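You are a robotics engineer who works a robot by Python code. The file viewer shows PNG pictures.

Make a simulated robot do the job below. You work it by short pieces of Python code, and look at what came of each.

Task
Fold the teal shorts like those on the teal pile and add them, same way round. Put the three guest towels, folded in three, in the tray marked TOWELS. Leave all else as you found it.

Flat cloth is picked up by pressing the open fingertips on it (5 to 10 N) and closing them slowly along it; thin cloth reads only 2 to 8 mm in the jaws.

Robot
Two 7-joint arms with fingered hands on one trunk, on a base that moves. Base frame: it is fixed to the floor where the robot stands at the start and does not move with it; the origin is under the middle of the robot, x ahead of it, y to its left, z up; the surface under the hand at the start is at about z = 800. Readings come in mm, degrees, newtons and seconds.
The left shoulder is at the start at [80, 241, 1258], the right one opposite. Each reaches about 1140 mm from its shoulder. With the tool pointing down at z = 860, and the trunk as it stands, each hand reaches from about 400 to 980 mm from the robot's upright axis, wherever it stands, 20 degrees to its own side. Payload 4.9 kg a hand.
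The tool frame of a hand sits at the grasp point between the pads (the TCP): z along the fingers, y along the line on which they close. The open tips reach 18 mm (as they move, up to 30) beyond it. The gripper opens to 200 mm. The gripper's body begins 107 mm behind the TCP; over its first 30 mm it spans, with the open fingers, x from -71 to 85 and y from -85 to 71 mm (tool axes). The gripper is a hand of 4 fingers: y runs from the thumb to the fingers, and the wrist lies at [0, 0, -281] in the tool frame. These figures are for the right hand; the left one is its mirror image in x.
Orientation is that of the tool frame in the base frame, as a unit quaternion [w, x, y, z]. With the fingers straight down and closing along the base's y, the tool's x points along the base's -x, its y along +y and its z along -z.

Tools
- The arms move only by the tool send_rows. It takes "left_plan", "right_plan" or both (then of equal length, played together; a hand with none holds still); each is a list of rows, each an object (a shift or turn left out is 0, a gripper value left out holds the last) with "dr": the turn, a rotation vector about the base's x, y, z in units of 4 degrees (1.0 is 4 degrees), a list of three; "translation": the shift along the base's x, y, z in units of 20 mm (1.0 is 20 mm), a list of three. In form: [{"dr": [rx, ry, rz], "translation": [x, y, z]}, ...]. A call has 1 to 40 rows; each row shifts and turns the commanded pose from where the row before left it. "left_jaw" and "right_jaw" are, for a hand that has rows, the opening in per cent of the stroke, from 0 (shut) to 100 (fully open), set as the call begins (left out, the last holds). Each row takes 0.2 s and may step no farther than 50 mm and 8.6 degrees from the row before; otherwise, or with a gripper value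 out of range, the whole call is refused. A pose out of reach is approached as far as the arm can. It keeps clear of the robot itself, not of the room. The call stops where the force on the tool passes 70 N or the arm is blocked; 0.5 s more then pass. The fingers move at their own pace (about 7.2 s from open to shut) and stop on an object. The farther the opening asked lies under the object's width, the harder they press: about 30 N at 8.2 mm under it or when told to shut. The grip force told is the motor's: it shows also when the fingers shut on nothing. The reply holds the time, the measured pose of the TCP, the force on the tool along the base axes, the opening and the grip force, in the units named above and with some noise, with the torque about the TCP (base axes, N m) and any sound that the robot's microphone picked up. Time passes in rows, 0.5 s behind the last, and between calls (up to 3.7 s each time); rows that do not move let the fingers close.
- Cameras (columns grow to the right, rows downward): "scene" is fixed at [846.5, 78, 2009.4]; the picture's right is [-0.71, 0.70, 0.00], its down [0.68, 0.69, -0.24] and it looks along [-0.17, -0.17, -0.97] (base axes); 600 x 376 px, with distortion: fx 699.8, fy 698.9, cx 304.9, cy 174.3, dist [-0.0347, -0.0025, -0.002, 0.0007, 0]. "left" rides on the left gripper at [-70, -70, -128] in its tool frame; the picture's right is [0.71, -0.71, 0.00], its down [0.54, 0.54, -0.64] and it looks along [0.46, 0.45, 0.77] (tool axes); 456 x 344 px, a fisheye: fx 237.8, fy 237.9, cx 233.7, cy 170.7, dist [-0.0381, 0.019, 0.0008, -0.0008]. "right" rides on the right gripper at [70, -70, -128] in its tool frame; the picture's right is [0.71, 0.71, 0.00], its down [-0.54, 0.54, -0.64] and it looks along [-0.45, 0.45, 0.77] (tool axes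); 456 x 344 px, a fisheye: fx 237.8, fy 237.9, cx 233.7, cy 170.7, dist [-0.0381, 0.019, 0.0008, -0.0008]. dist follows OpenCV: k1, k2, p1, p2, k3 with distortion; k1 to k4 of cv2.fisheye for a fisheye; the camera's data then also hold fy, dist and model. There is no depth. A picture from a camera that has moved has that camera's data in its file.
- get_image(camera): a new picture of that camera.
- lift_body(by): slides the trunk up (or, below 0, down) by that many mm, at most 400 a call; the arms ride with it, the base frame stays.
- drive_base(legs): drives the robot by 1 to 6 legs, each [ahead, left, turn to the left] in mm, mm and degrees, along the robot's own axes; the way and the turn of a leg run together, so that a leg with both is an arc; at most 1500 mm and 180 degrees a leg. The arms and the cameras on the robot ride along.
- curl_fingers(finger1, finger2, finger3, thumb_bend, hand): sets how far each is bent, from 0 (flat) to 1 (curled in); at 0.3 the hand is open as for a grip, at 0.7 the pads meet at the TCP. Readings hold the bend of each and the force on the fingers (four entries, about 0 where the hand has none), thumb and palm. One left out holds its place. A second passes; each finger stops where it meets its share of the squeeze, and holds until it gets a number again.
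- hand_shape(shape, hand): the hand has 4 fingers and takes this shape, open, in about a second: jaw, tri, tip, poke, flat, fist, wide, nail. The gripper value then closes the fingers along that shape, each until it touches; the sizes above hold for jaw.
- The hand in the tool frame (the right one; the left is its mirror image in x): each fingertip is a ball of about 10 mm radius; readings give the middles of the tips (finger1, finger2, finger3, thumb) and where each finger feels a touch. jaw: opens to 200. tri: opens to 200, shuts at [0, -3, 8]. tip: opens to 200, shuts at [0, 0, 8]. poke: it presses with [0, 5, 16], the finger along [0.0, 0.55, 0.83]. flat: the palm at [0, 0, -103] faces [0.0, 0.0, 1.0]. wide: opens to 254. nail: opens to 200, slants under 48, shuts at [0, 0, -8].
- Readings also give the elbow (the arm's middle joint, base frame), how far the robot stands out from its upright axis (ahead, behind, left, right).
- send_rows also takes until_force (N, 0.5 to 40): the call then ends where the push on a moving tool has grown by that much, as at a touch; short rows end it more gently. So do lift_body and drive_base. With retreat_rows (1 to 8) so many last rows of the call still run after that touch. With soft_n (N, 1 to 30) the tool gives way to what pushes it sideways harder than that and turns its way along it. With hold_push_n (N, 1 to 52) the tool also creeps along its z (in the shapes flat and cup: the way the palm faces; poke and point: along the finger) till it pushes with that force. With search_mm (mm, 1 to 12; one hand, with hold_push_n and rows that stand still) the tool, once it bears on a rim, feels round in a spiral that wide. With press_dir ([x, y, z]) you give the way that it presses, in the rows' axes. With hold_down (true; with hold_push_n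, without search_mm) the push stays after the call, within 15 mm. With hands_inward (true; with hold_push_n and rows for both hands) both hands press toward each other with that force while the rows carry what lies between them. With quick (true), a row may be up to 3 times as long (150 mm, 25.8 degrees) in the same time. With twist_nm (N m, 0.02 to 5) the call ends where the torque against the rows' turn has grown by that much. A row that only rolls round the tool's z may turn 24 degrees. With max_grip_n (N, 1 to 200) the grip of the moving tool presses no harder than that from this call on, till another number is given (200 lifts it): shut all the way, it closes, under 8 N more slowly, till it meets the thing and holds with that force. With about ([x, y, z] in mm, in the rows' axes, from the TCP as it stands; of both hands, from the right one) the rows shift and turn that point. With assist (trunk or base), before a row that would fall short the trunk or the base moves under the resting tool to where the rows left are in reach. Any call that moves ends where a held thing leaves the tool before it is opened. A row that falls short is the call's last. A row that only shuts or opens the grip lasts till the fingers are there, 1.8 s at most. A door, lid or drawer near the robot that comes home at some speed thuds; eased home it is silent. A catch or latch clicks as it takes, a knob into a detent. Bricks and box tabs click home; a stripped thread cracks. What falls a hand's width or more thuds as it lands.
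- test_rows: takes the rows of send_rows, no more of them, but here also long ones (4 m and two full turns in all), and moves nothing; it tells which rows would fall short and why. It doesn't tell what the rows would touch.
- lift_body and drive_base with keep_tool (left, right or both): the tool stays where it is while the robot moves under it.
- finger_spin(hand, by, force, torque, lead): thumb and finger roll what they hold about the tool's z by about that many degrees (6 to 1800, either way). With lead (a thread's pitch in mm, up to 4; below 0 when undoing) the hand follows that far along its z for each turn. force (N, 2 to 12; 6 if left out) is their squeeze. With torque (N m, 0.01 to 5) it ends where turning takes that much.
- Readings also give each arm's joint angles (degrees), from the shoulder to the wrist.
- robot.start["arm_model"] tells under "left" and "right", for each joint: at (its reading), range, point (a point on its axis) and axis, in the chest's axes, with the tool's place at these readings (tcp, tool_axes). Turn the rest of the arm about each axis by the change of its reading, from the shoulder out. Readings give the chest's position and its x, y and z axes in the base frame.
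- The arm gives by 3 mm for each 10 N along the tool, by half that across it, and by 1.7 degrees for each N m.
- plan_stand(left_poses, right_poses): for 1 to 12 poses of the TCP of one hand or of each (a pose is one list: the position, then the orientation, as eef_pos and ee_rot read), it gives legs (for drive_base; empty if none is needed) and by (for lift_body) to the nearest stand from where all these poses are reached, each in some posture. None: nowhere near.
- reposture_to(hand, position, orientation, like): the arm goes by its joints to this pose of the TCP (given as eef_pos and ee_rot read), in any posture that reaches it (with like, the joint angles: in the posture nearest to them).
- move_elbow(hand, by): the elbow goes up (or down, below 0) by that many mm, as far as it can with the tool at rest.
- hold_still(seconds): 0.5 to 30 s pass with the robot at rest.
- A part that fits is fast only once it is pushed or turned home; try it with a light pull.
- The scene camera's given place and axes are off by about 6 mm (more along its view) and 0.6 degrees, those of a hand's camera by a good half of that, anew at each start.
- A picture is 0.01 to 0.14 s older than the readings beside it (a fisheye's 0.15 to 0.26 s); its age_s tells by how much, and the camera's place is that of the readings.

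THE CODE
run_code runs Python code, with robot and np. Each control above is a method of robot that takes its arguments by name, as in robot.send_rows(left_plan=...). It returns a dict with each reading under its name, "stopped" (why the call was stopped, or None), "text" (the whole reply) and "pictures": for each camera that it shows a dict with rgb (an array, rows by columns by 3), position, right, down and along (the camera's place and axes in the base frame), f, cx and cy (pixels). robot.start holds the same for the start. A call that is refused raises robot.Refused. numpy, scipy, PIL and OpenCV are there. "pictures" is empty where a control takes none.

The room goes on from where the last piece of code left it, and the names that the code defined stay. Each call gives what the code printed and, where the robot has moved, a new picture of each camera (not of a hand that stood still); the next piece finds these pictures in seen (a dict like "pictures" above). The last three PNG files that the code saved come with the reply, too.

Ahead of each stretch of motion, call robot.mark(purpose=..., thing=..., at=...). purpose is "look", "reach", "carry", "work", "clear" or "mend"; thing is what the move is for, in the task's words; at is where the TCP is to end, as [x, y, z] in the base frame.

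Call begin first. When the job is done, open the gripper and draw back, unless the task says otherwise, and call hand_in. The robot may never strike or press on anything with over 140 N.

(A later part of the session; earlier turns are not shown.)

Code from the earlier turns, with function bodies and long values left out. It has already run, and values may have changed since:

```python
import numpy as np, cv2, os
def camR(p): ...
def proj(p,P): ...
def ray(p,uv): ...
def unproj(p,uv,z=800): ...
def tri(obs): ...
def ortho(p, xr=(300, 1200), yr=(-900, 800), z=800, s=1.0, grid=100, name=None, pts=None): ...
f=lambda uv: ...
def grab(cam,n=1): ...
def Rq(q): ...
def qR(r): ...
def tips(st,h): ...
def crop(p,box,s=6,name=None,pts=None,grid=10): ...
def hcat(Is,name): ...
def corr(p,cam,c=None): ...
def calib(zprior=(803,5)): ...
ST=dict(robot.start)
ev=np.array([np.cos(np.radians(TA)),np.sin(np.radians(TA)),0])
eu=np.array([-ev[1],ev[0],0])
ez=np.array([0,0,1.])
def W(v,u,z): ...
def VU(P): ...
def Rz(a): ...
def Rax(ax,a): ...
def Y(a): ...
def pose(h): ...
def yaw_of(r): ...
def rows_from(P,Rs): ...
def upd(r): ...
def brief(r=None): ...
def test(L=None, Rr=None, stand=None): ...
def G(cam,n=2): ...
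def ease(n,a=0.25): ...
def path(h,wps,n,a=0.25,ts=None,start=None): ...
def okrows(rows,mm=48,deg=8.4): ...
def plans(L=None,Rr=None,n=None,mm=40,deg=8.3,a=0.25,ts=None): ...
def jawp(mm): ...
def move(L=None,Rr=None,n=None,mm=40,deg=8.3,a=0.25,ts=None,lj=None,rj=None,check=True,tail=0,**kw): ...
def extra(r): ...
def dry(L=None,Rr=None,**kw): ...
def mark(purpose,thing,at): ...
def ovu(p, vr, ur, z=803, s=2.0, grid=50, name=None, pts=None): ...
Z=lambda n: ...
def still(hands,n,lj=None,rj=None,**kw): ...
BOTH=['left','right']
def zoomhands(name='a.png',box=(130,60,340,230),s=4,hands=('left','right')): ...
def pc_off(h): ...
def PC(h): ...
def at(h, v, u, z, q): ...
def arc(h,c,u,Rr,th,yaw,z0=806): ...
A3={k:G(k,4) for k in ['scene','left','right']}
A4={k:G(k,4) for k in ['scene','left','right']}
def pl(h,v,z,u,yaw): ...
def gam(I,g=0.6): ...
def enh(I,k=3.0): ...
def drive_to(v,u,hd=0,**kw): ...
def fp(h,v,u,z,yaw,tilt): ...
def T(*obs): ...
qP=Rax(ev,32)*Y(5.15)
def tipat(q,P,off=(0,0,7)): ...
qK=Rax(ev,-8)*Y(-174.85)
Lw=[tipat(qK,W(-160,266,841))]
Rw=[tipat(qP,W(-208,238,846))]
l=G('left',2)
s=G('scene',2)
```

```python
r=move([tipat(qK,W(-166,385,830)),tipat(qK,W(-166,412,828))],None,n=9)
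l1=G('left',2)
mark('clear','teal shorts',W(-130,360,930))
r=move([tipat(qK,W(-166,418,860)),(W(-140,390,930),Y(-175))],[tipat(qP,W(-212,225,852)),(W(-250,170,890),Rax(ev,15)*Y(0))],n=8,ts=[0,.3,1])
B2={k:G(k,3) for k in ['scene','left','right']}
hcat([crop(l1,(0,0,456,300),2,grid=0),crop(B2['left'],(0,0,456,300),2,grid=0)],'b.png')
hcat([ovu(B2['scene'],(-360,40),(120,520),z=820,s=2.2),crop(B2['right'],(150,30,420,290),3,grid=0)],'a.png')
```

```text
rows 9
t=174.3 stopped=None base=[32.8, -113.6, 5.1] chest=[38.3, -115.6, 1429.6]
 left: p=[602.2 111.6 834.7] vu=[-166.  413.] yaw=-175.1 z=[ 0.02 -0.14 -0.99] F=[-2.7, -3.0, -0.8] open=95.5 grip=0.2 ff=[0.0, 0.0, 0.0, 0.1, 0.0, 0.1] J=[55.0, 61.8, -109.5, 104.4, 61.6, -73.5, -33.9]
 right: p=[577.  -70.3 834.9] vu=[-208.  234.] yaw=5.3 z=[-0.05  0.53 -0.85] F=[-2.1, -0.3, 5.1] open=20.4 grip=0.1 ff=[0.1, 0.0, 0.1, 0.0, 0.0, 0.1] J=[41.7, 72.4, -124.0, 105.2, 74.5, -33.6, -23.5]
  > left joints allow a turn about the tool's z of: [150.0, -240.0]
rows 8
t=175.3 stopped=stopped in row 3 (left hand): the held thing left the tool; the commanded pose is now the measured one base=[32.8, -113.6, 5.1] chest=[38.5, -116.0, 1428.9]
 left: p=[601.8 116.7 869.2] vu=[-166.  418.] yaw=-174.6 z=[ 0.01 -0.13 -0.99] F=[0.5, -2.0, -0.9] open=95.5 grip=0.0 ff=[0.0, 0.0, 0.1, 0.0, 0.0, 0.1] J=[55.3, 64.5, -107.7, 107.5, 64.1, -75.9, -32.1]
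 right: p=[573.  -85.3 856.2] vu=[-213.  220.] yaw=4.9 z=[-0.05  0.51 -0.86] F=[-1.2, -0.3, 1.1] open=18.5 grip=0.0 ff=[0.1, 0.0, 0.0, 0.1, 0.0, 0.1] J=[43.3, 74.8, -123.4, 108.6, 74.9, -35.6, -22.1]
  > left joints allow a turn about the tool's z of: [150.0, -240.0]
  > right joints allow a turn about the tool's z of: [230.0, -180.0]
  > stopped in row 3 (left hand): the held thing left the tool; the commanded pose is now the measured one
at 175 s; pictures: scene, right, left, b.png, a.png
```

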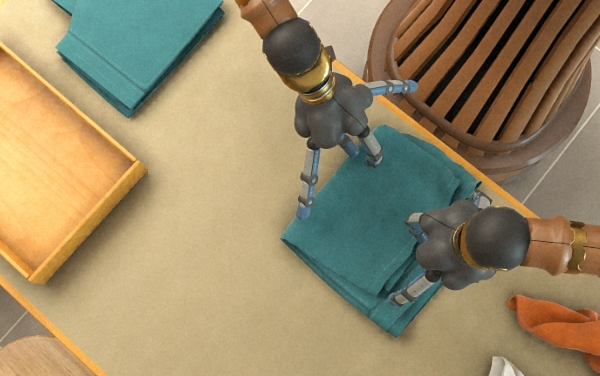

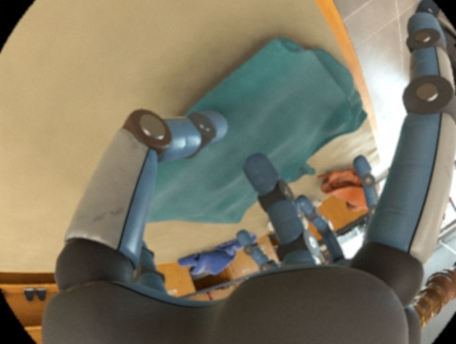

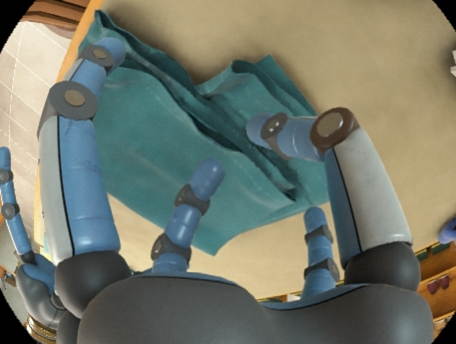

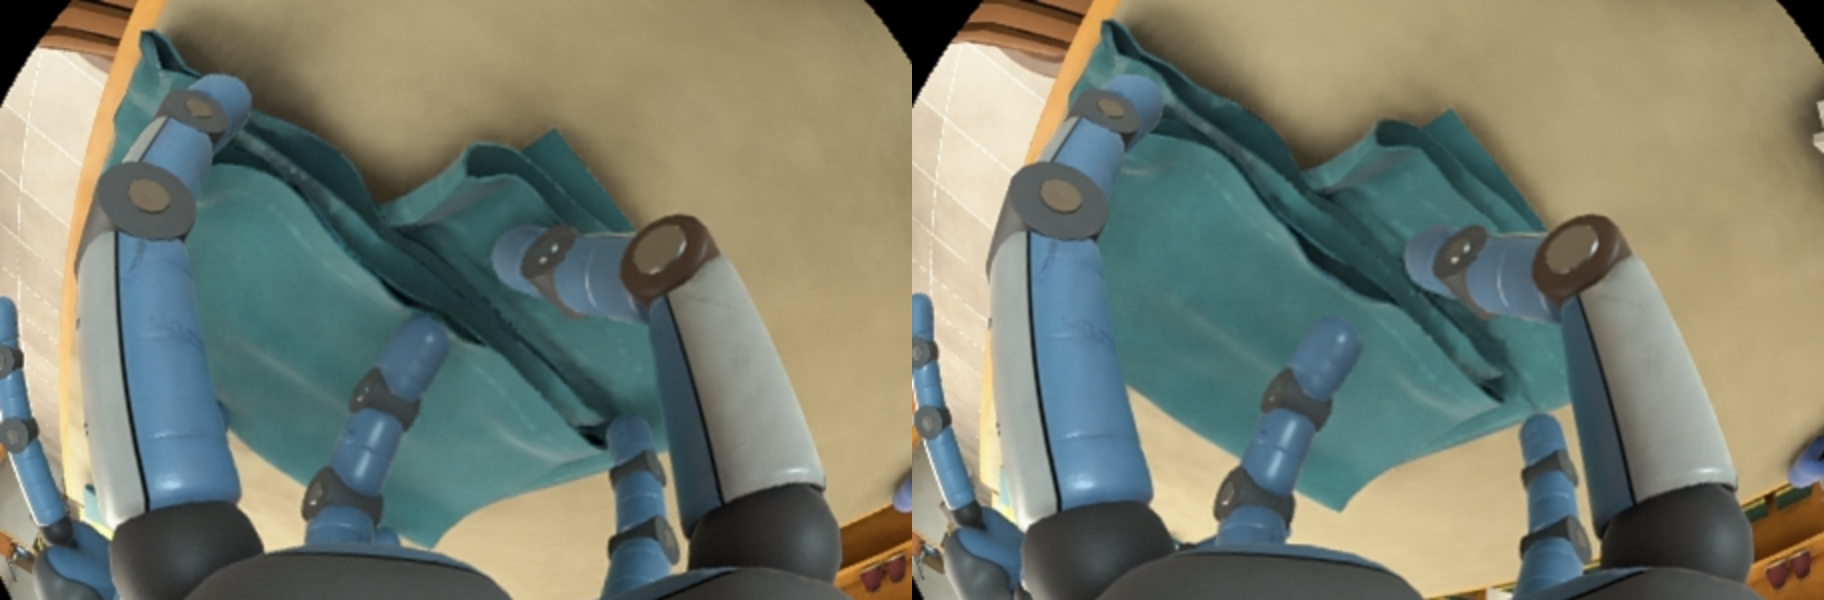

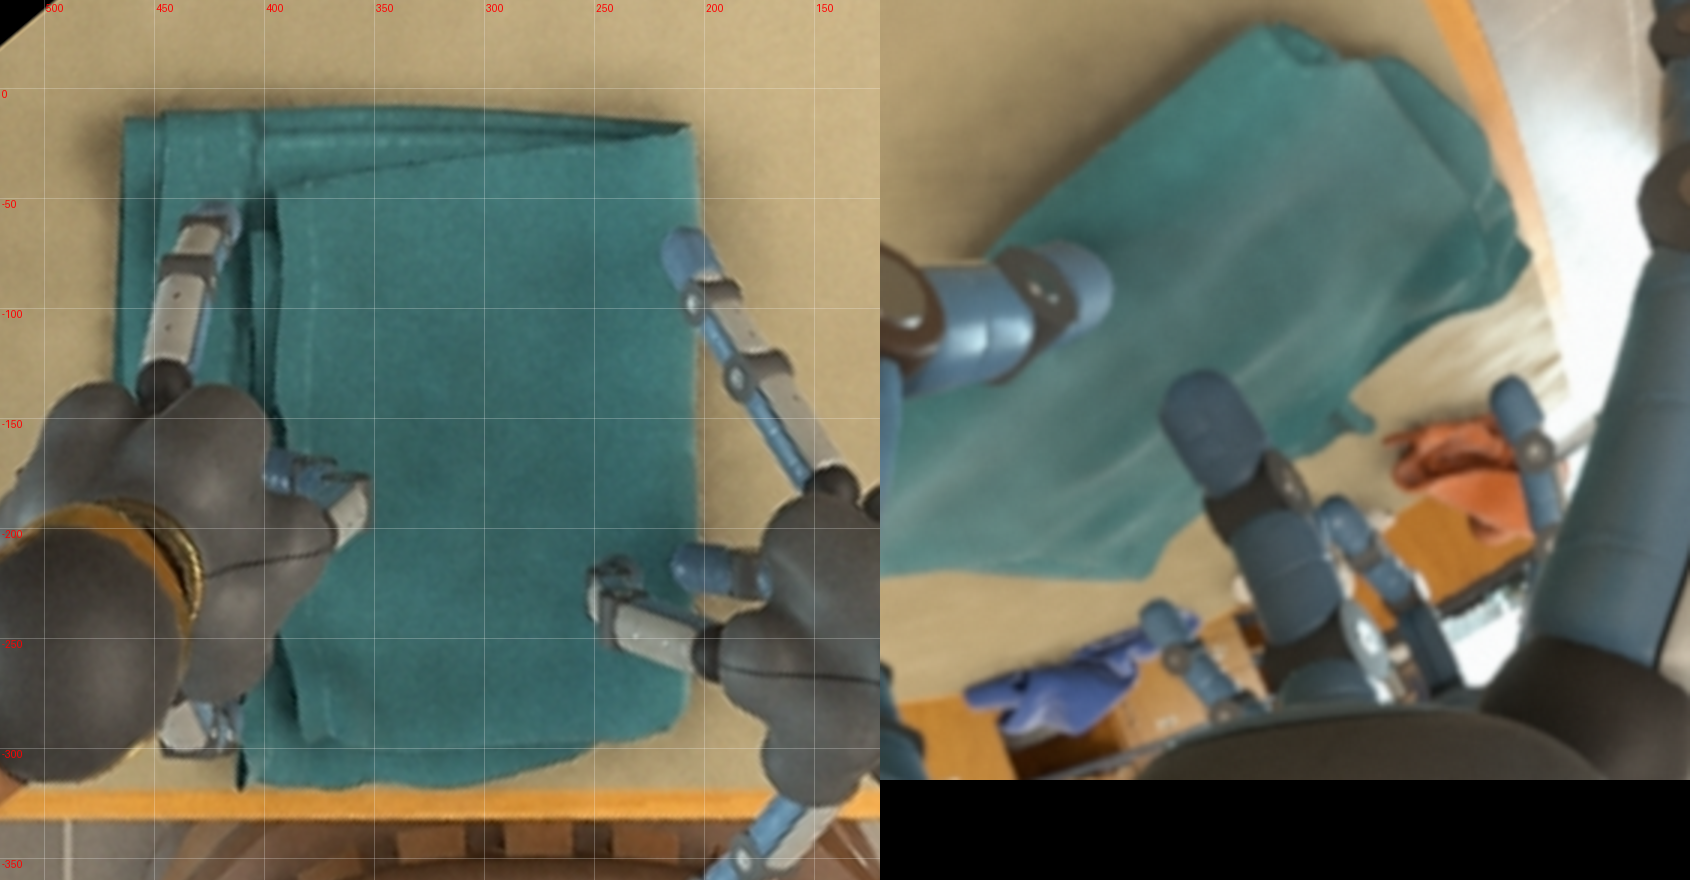

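```python
mark('reach','teal shorts',W(-262,217,826))
qL=Rax(ev,10)*Y(-174.85-8); qR2=Rax(ev,10)*Y(5.15-14)
Lw=[(W(-110,370,925),Y(-176)),(W(-55,260,900),Rax(ev,5)*Y(-180)),tipat(qL,W(-50,217,858))]
Rw=[tipat(Rax(ev,22)*Y(0),W(-250,210,872)),tipat(Rax(ev,12)*Y(-6),W(-262,214,868)),tipat(qR2,W(-262,218,858))]
r=move(Lw,Rw,n=13,lj=38,rj=38,ts=[0,.3,.75,1])
print([np.r_[VU(t),t[2]].round() for t in tips(ST,'right')])
print([np.r_[VU(t),t[2]].round() for t in tips(ST,'left')])
B2={k:G(k,3) for k in ['scene','left','right']}
hcat([crop(B2['left'],(0,0,456,300),2,grid=0),crop(B2['right'],(0,0,456,300),2,grid=0)],'b.png')
hcat([ovu(p,(-1300,0),(-1100,300),z=0,s=0.45,grid=200) for p in (A3['right'],A4['right'],B2['right'])],'a.png')
hcat([ovu(B2['left'],(-200,30),(140,330),z=815,s=3,pts=[VU(t) for t in tips(ST,'left')]),ovu(B2['right'],(-350,-120),(140,330),z=815,s=3,pts=[VU(t) for t in tips(ST,'right')])],'c.png')
```

```text
rows 13
t=179.1 stopped=None base=[32.8, -113.6, 5.1] chest=[40.0, -116.9, 1429.6]
 left: p=[735.6 -74.3 865. ] vu=[-50. 216.] yaw=176.9 z=[-0.01  0.17 -0.99] F=[1.2, 0.2, 0.2] open=38.1 grip=0.0 ff=[0.0, 0.0, 0.1, 0.0, 0.1, 0.0] J=[10.6, 68.5, -98.5, 71.6, 67.2, -84.4, -32.2]
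 right: p=[524.5 -92.9 865. ] vu=[-262.  217.] yaw=-8.8 z=[-0.02  0.17 -0.99] F=[0.6, -1.6, 0.5] open=36.6 grip=0.0 ff=[0.1, 0.1, 0.1, 0.1, 0.0, 0.1] J=[33.5, 76.5, -120.9, 116.1, 62.2, -59.9, 15.2]
  > left joints allow a turn about the tool's z of: [140.0, -230.0]
  > right joints allow a turn about the tool's z of: [210.0, -210.0]
[array([-404.,  248.,  884.]), array([-255.,  245.,  863.]), array([-122.,  181.,  870.]), array([-269.,  190.,  851.])]
[array([-195.,  235.,  881.]), array([-54., 189., 853.]), array([ 94., 193., 875.]), array([-46., 246., 862.])]
at 179 s; pictures: scene, right, left, b.png, a.png, c.png
```

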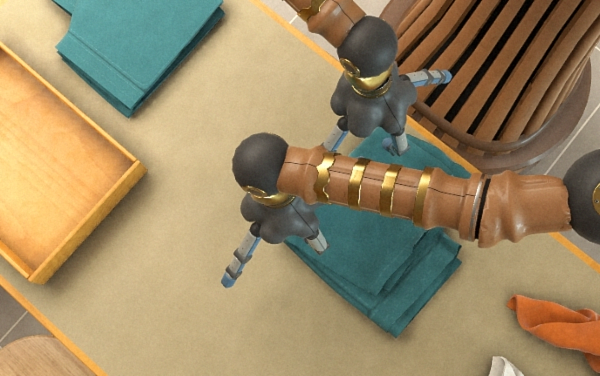

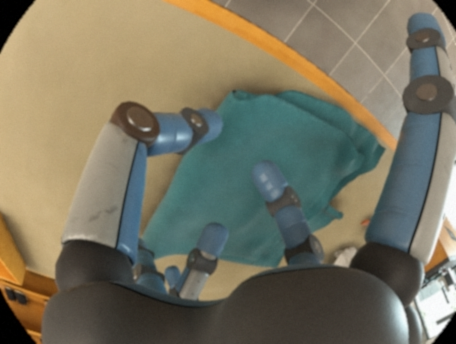

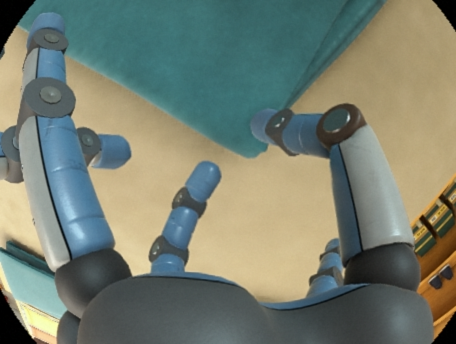

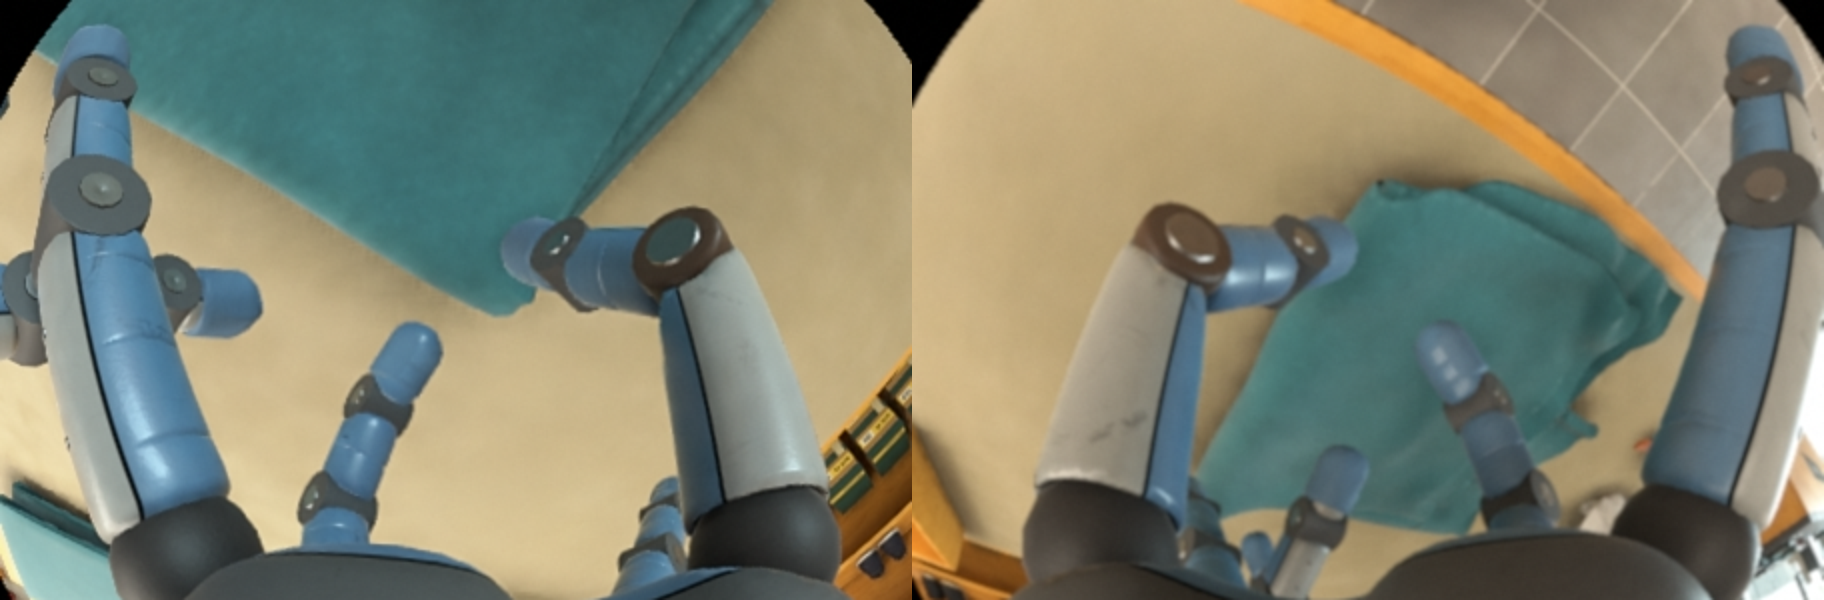

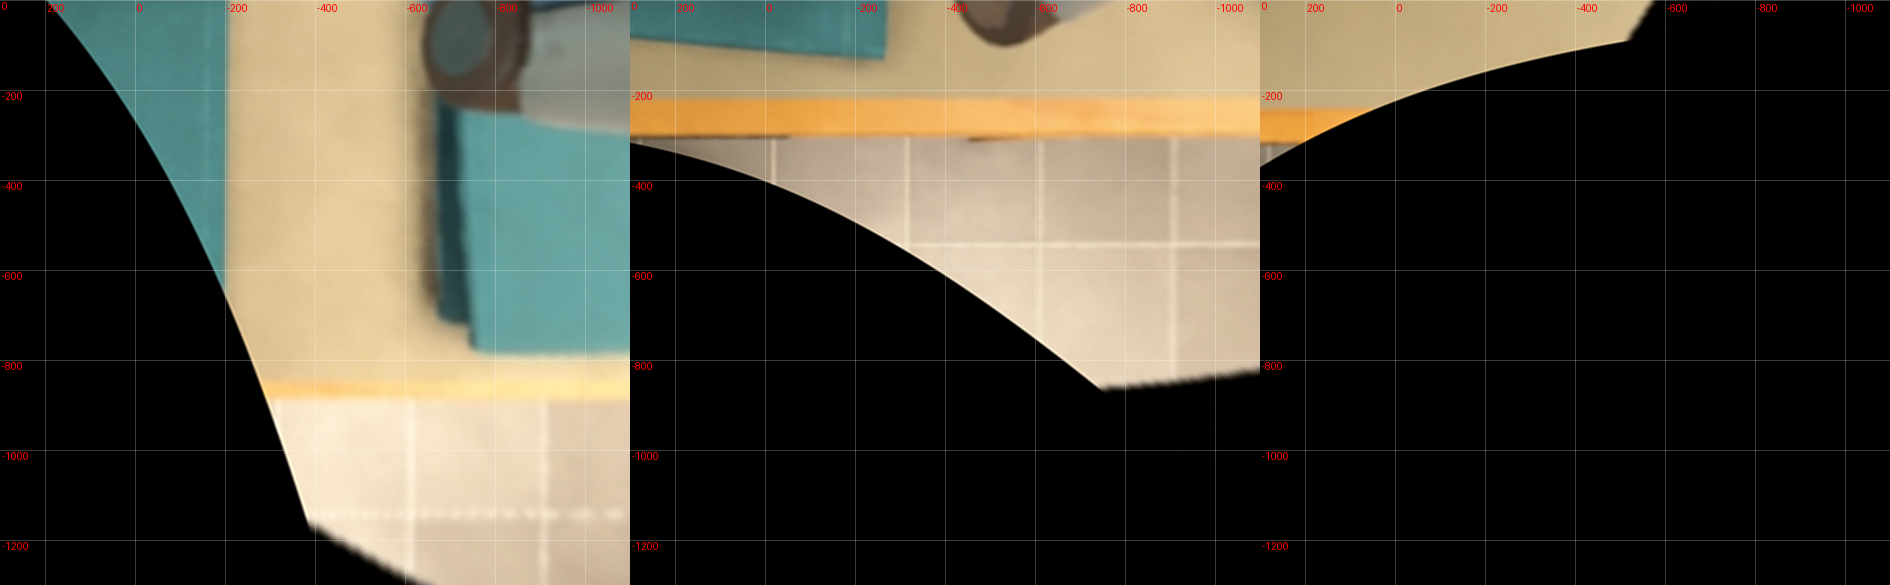

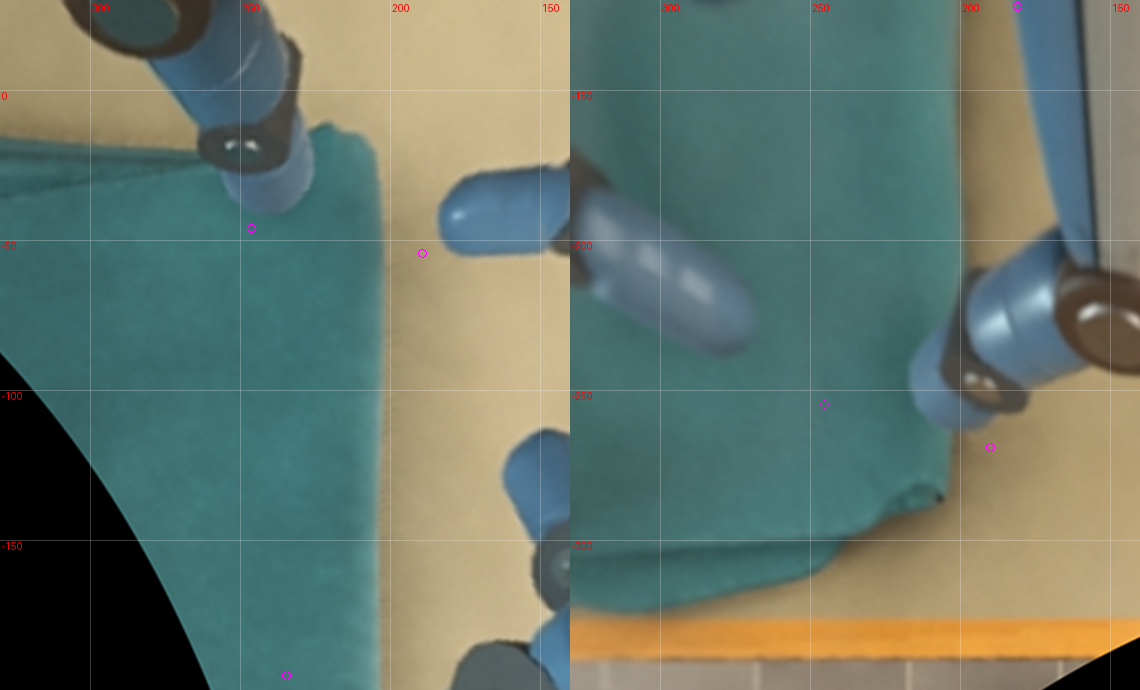

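```python
r=move([tipat(qL,W(-50,217,822))],[tipat(qR2,W(-259,218,823))],n=6)
r=still(BOTH,8,hold_push_n=9)
print([np.r_[VU(t),t[2]].round() for t in tips(ST,'right')])
print([np.r_[VU(t),t[2]].round() for t in tips(ST,'left')])
zoomhands('b.png')
r=still(BOTH,10,lj=0,rj=0,hold_push_n=9)
print([np.r_[VU(t),t[2]].round() for t in tips(ST,'right')])
print([np.r_[VU(t),t[2]].round() for t in tips(ST,'left')])
zoomhands()
```

```text
rows 6
t=180.6 stopped=None base=[32.8, -113.6, 5.1] chest=[40.1, -117.1, 1429.6]
 left: p=[735.6 -75.2 828.5] vu=[-50. 215.] yaw=176.7 z=[-0.02  0.18 -0.98] F=[-1.4, 0.3, 1.1] open=38.1 grip=0.1 ff=[0.1, 0.1, 0.0, 0.0, 0.0, 0.1] J=[8.6, 65.9, -98.8, 66.7, 65.9, -82.2, -34.1]
 right: p=[528.  -92.5 829.6] vu=[-259.  217.] yaw=-9.3 z=[-0.01  0.17 -0.99] F=[-0.4, -1.3, 1.1] open=36.6 grip=0.3 ff=[0.1, 0.0, 0.1, 0.0, 0.0, 0.1] J=[33.1, 73.5, -122.7, 112.2, 60.1, -58.3, 14.1]
  > left joints allow a turn about the tool's z of: [140.0, -220.0]
  > right joints allow a turn about the tool's z of: [210.0, -210.0]
t=182.7 stopped=None base=[32.8, -113.6, 5.1] chest=[38.3, -117.5, 1429.7]
 left: p=[736.  -74.7 822.4] vu=[-50. 216.] yaw=176.9 z=[-0.02  0.17 -0.99] F=[-2.1, -0.9, 9.2] open=36.6 grip=0.0 ff=[0.0, 7.7, 0.0, 0.1, 0.0, 0.0] J=[8.5, 65.3, -98.7, 65.9, 65.5, -81.5, -34.7]
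 right: p=[527.5 -91.8 823.4] vu=[-259.  217.] yaw=-9.3 z=[-0.01  0.17 -0.99] F=[-0.6, -2.3, 8.8] open=39.2 grip=0.1 ff=[0.0, 0.0, 0.1, 0.0, 7.1, 0.1] J=[32.8, 72.9, -123.0, 111.4, 59.8, -58.2, 14.0]
  > left joints allow a turn about the tool's z of: [140.0, -220.0]
  > right joints allow a turn about the tool's z of: [210.0, -210.0]
[array([-401.,  250.,  842.]), array([-252.,  246.,  821.]), array([-119.,  180.,  828.]), array([-266.,  191.,  813.])]
[array([-195.,  234.,  839.]), array([-54., 190., 810.]), array([ 94., 193., 832.]), array([-46., 246., 819.])]
t=187.1 stopped=None base=[32.8, -113.6, 5.1] chest=[38.4, -117.3, 1429.6]
 left: p=[735.5 -72.7 820.1] vu=[-50. 218.] yaw=176.7 z=[-0.02  0.18 -0.98] F=[-0.2, -0.5, 8.9] open=16.6 grip=30.3 ff=[0.0, 0.2, 0.0, 0.1, 0.1, 0.0] J=[8.2, 65.2, -98.8, 65.3, 65.5, -81.8, -34.9]
 right: p=[528.3 -89.8 819.9] vu=[-258.  219.] yaw=-9.2 z=[-0.01  0.18 -0.98] F=[2.1, -1.1, 8.4] open=9.6 grip=29.5 ff=[0.0, 0.1, 0.2, 0.0, 0.1, 0.0] J=[33.1, 72.4, -123.1, 111.1, 59.1, -57.4, 13.7]
  > left joints allow a turn about the tool's z of: [140.0, -220.0]
  > right joints allow a turn about the tool's z of: [210.0, -210.0]
[array([-369.,  248.,  817.]), array([-253.,  240.,  818.]), array([-145.,  192.,  810.]), array([-259.,  219.,  813.])]
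[array([-171.,  237.,  820.]), array([-51., 212., 815.]), array([ 64., 202., 810.]), array([-48., 236., 817.])]
at 189 s; pictures: scene, right, left, b.png, a.png
```

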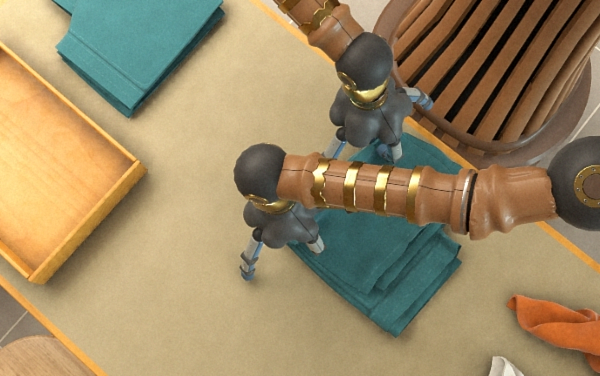

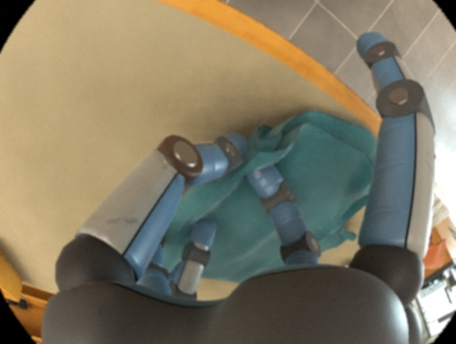

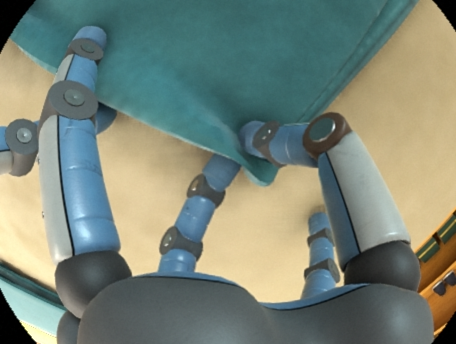

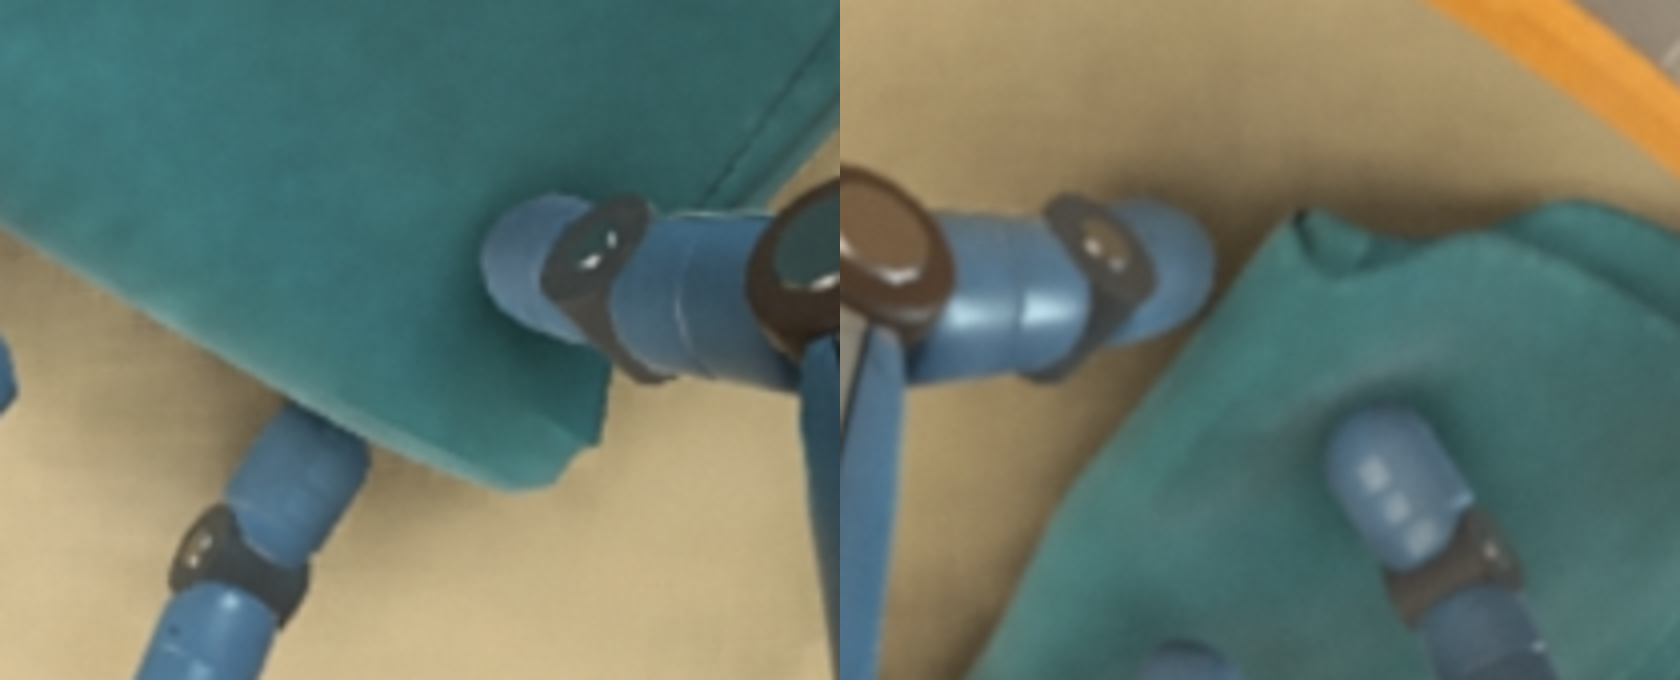

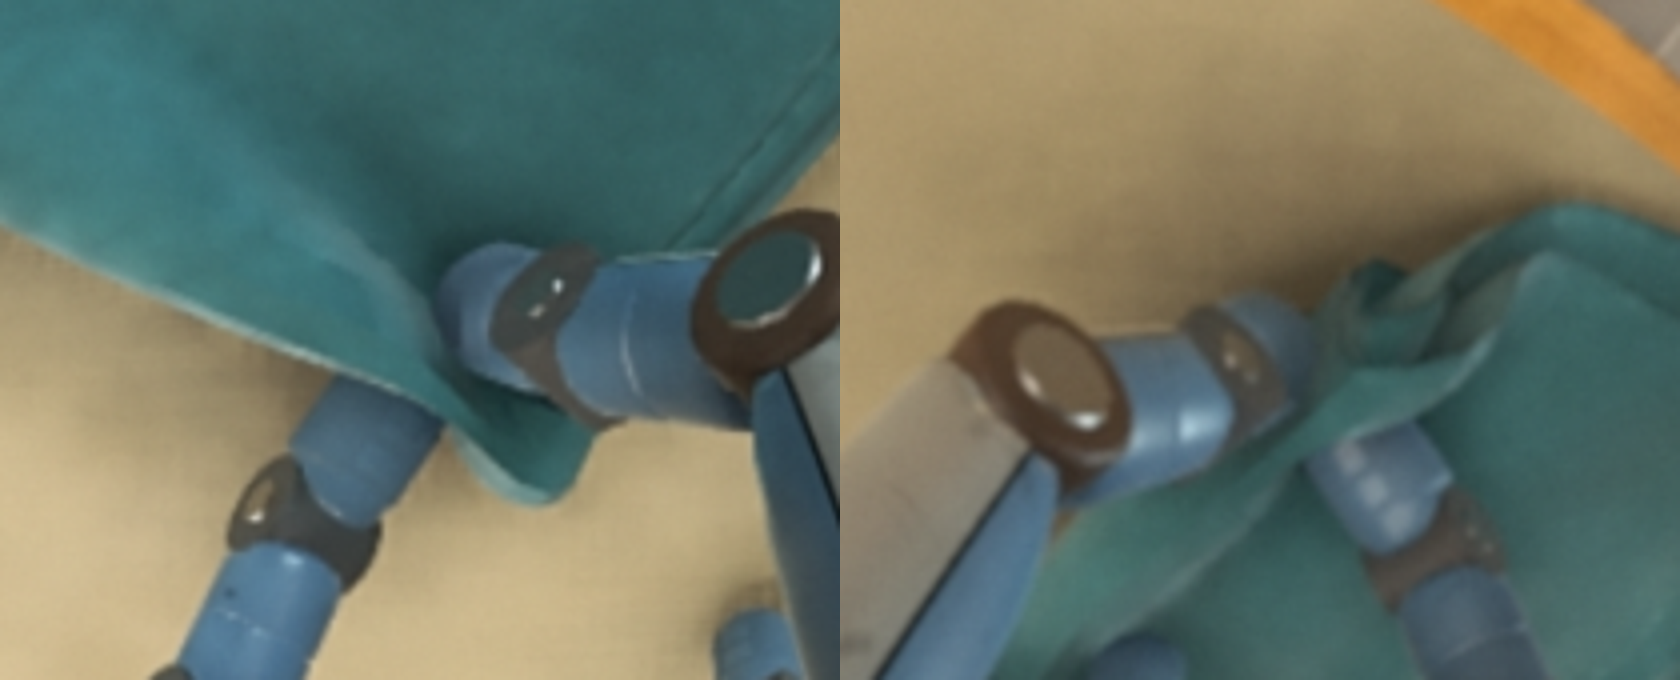

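```python
mark('carry','teal shorts',W(-262,-405,860))
pL,qL0=pose('left'); pR,qR0=pose('right')
r=move([(pL+72*ez+25*eu,Rax(ev,4)*Y(-182.85))],[(pR+72*ez+25*eu,Rax(ev,4)*Y(-8.85))],n=8)
B2={k:G(k,3) for k in ['scene','left','right']}
hcat([crop(B2['left'],(0,0,456,300),2,grid=0),crop(B2['right'],(170,40,400,270),4,grid=0)],'b.png')
ovu(B2['scene'],(-360,40),(120,520),z=820,s=2.2,name='a.png')
```

```text
rows 8
t=193.4 stopped=None base=[32.8, -113.6, 5.1] chest=[40.2, -116.1, 1428.8]
 left: p=[733.3 -47.6 887.2] vu=[-50. 243.] yaw=177.3 z=[-0.01  0.07 -1.  ] F=[-2.5, -0.7, -0.9] open=16.3 grip=30.5 ff=[0.0, 0.0, 0.0, 0.1, 0.1, 0.0] J=[18.4, 68.1, -96.7, 79.2, 67.3, -83.4, -33.4]
 right: p=[525.4 -64.7 887.4] vu=[-259.  245.] yaw=-9.2 z=[-0.01  0.06 -1.  ] F=[0.8, 1.1, 0.2] open=9.2 grip=29.7 ff=[0.0, 0.0, 0.1, 0.0, 0.0, 0.0] J=[26.0, 77.7, -116.7, 114.1, 66.5, -68.1, 19.0]
  > left joints allow a turn about the tool's z of: [140.0, -240.0]
  > right joints allow a turn about the tool's z of: [190.0, -200.0]
at 193 s; pictures: scene, right, left, b.png, a.png
```

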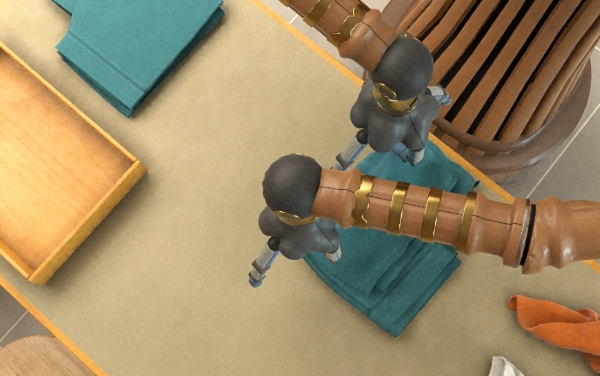

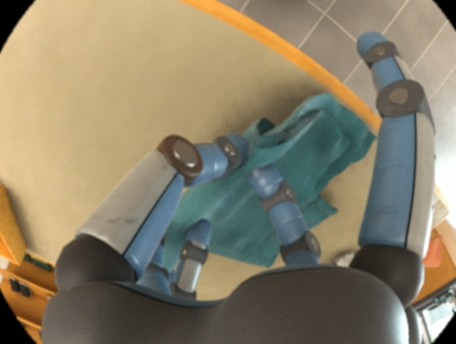

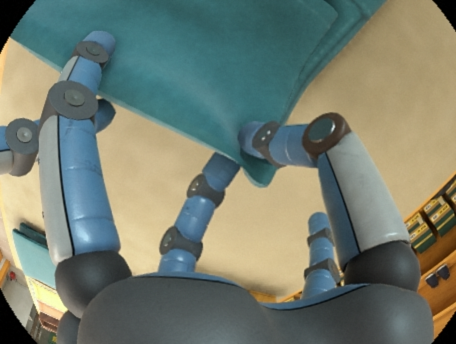

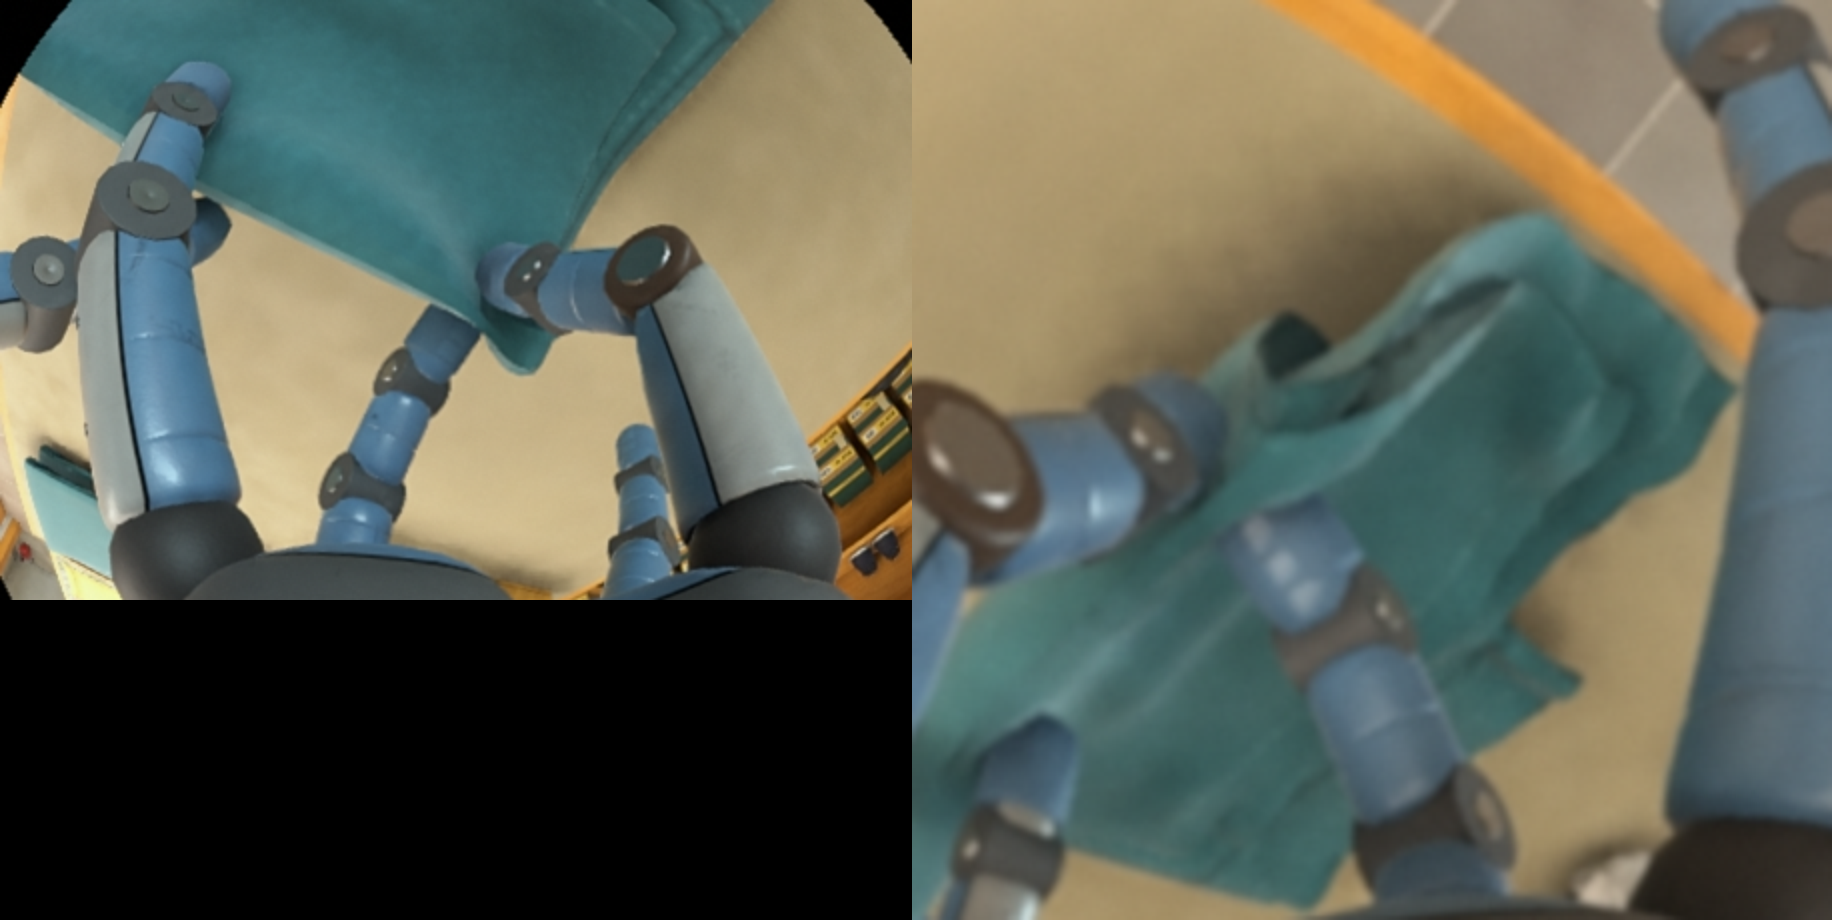

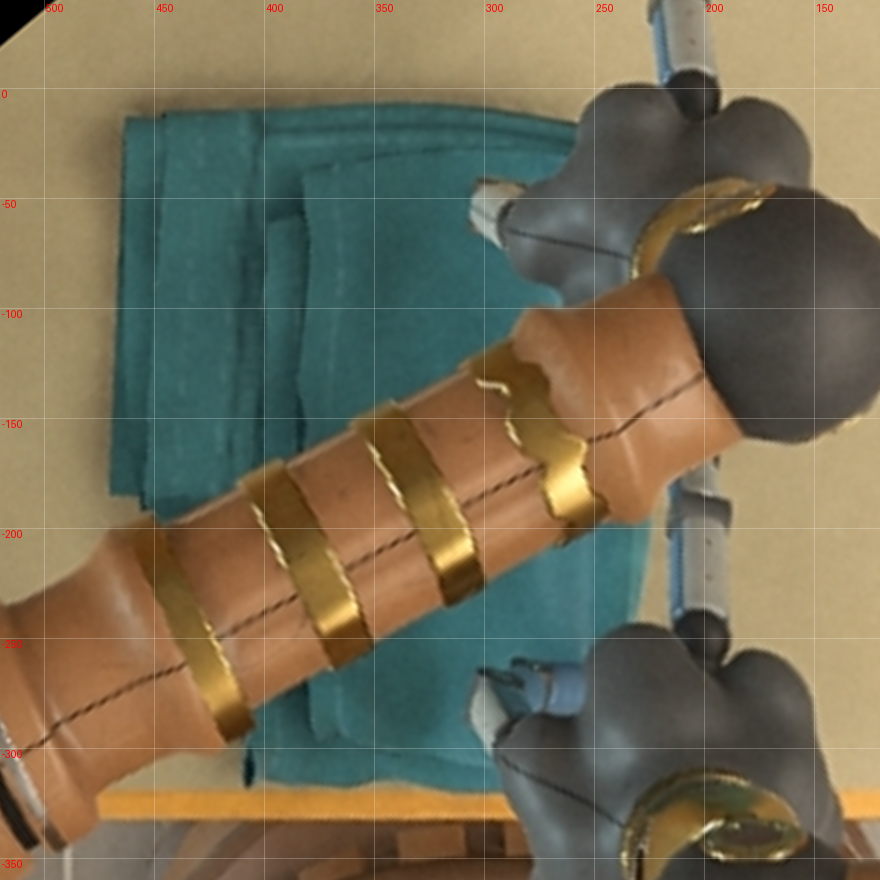

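```python
pL,qL0=pose('left'); pR,qR0=pose('right')
r=move([(pL+110*ez+45*eu,Y(-182.85))],[(pR+110*ez+45*eu,Y(-8.85))],n=9)
B2={k:G(k,3) for k in ['scene','left','right']}
hcat([crop(B2['left'],(0,0,456,300),2,grid=0),crop(B2['right'],(170,20,400,250),4,grid=0)],'b.png')
ovu(B2['scene'],(-360,40),(120,520),z=820,s=2.2,name='a.png')
```

```text
rows 9
t=196.4 stopped=None base=[32.8, -113.6, 5.1] chest=[40.2, -115.4, 1428.2]
 left: p=[728.5  -3.  996.5] vu=[-51. 288.] yaw=177.6 z=[ 0.01 -0.01 -1.  ] F=[-0.1, -1.8, -2.1] open=15.9 grip=30.0 ff=[0.0, 0.0, 0.0, 0.0, 0.1, 0.0] J=[28.1, 73.2, -91.2, 91.5, 73.0, -88.6, -33.8]
 right: p=[521.  -20.9 997.7] vu=[-259.  289.] yaw=-8.7 z=[ 0.  0. -1.] F=[0.3, -0.7, -0.4] open=9.2 grip=29.8 ff=[0.0, 0.0, 0.0, 0.0, 0.0, 0.0] J=[19.5, 85.1, -106.5, 116.8, 77.3, -77.5, 23.2]
  > left joints allow a turn about the tool's z of: [140.0, -220.0]
  > right joints allow a turn about the tool's z of: [160.0, -190.0]
at 197 s; pictures: scene, right, left, b.png, a.png
```

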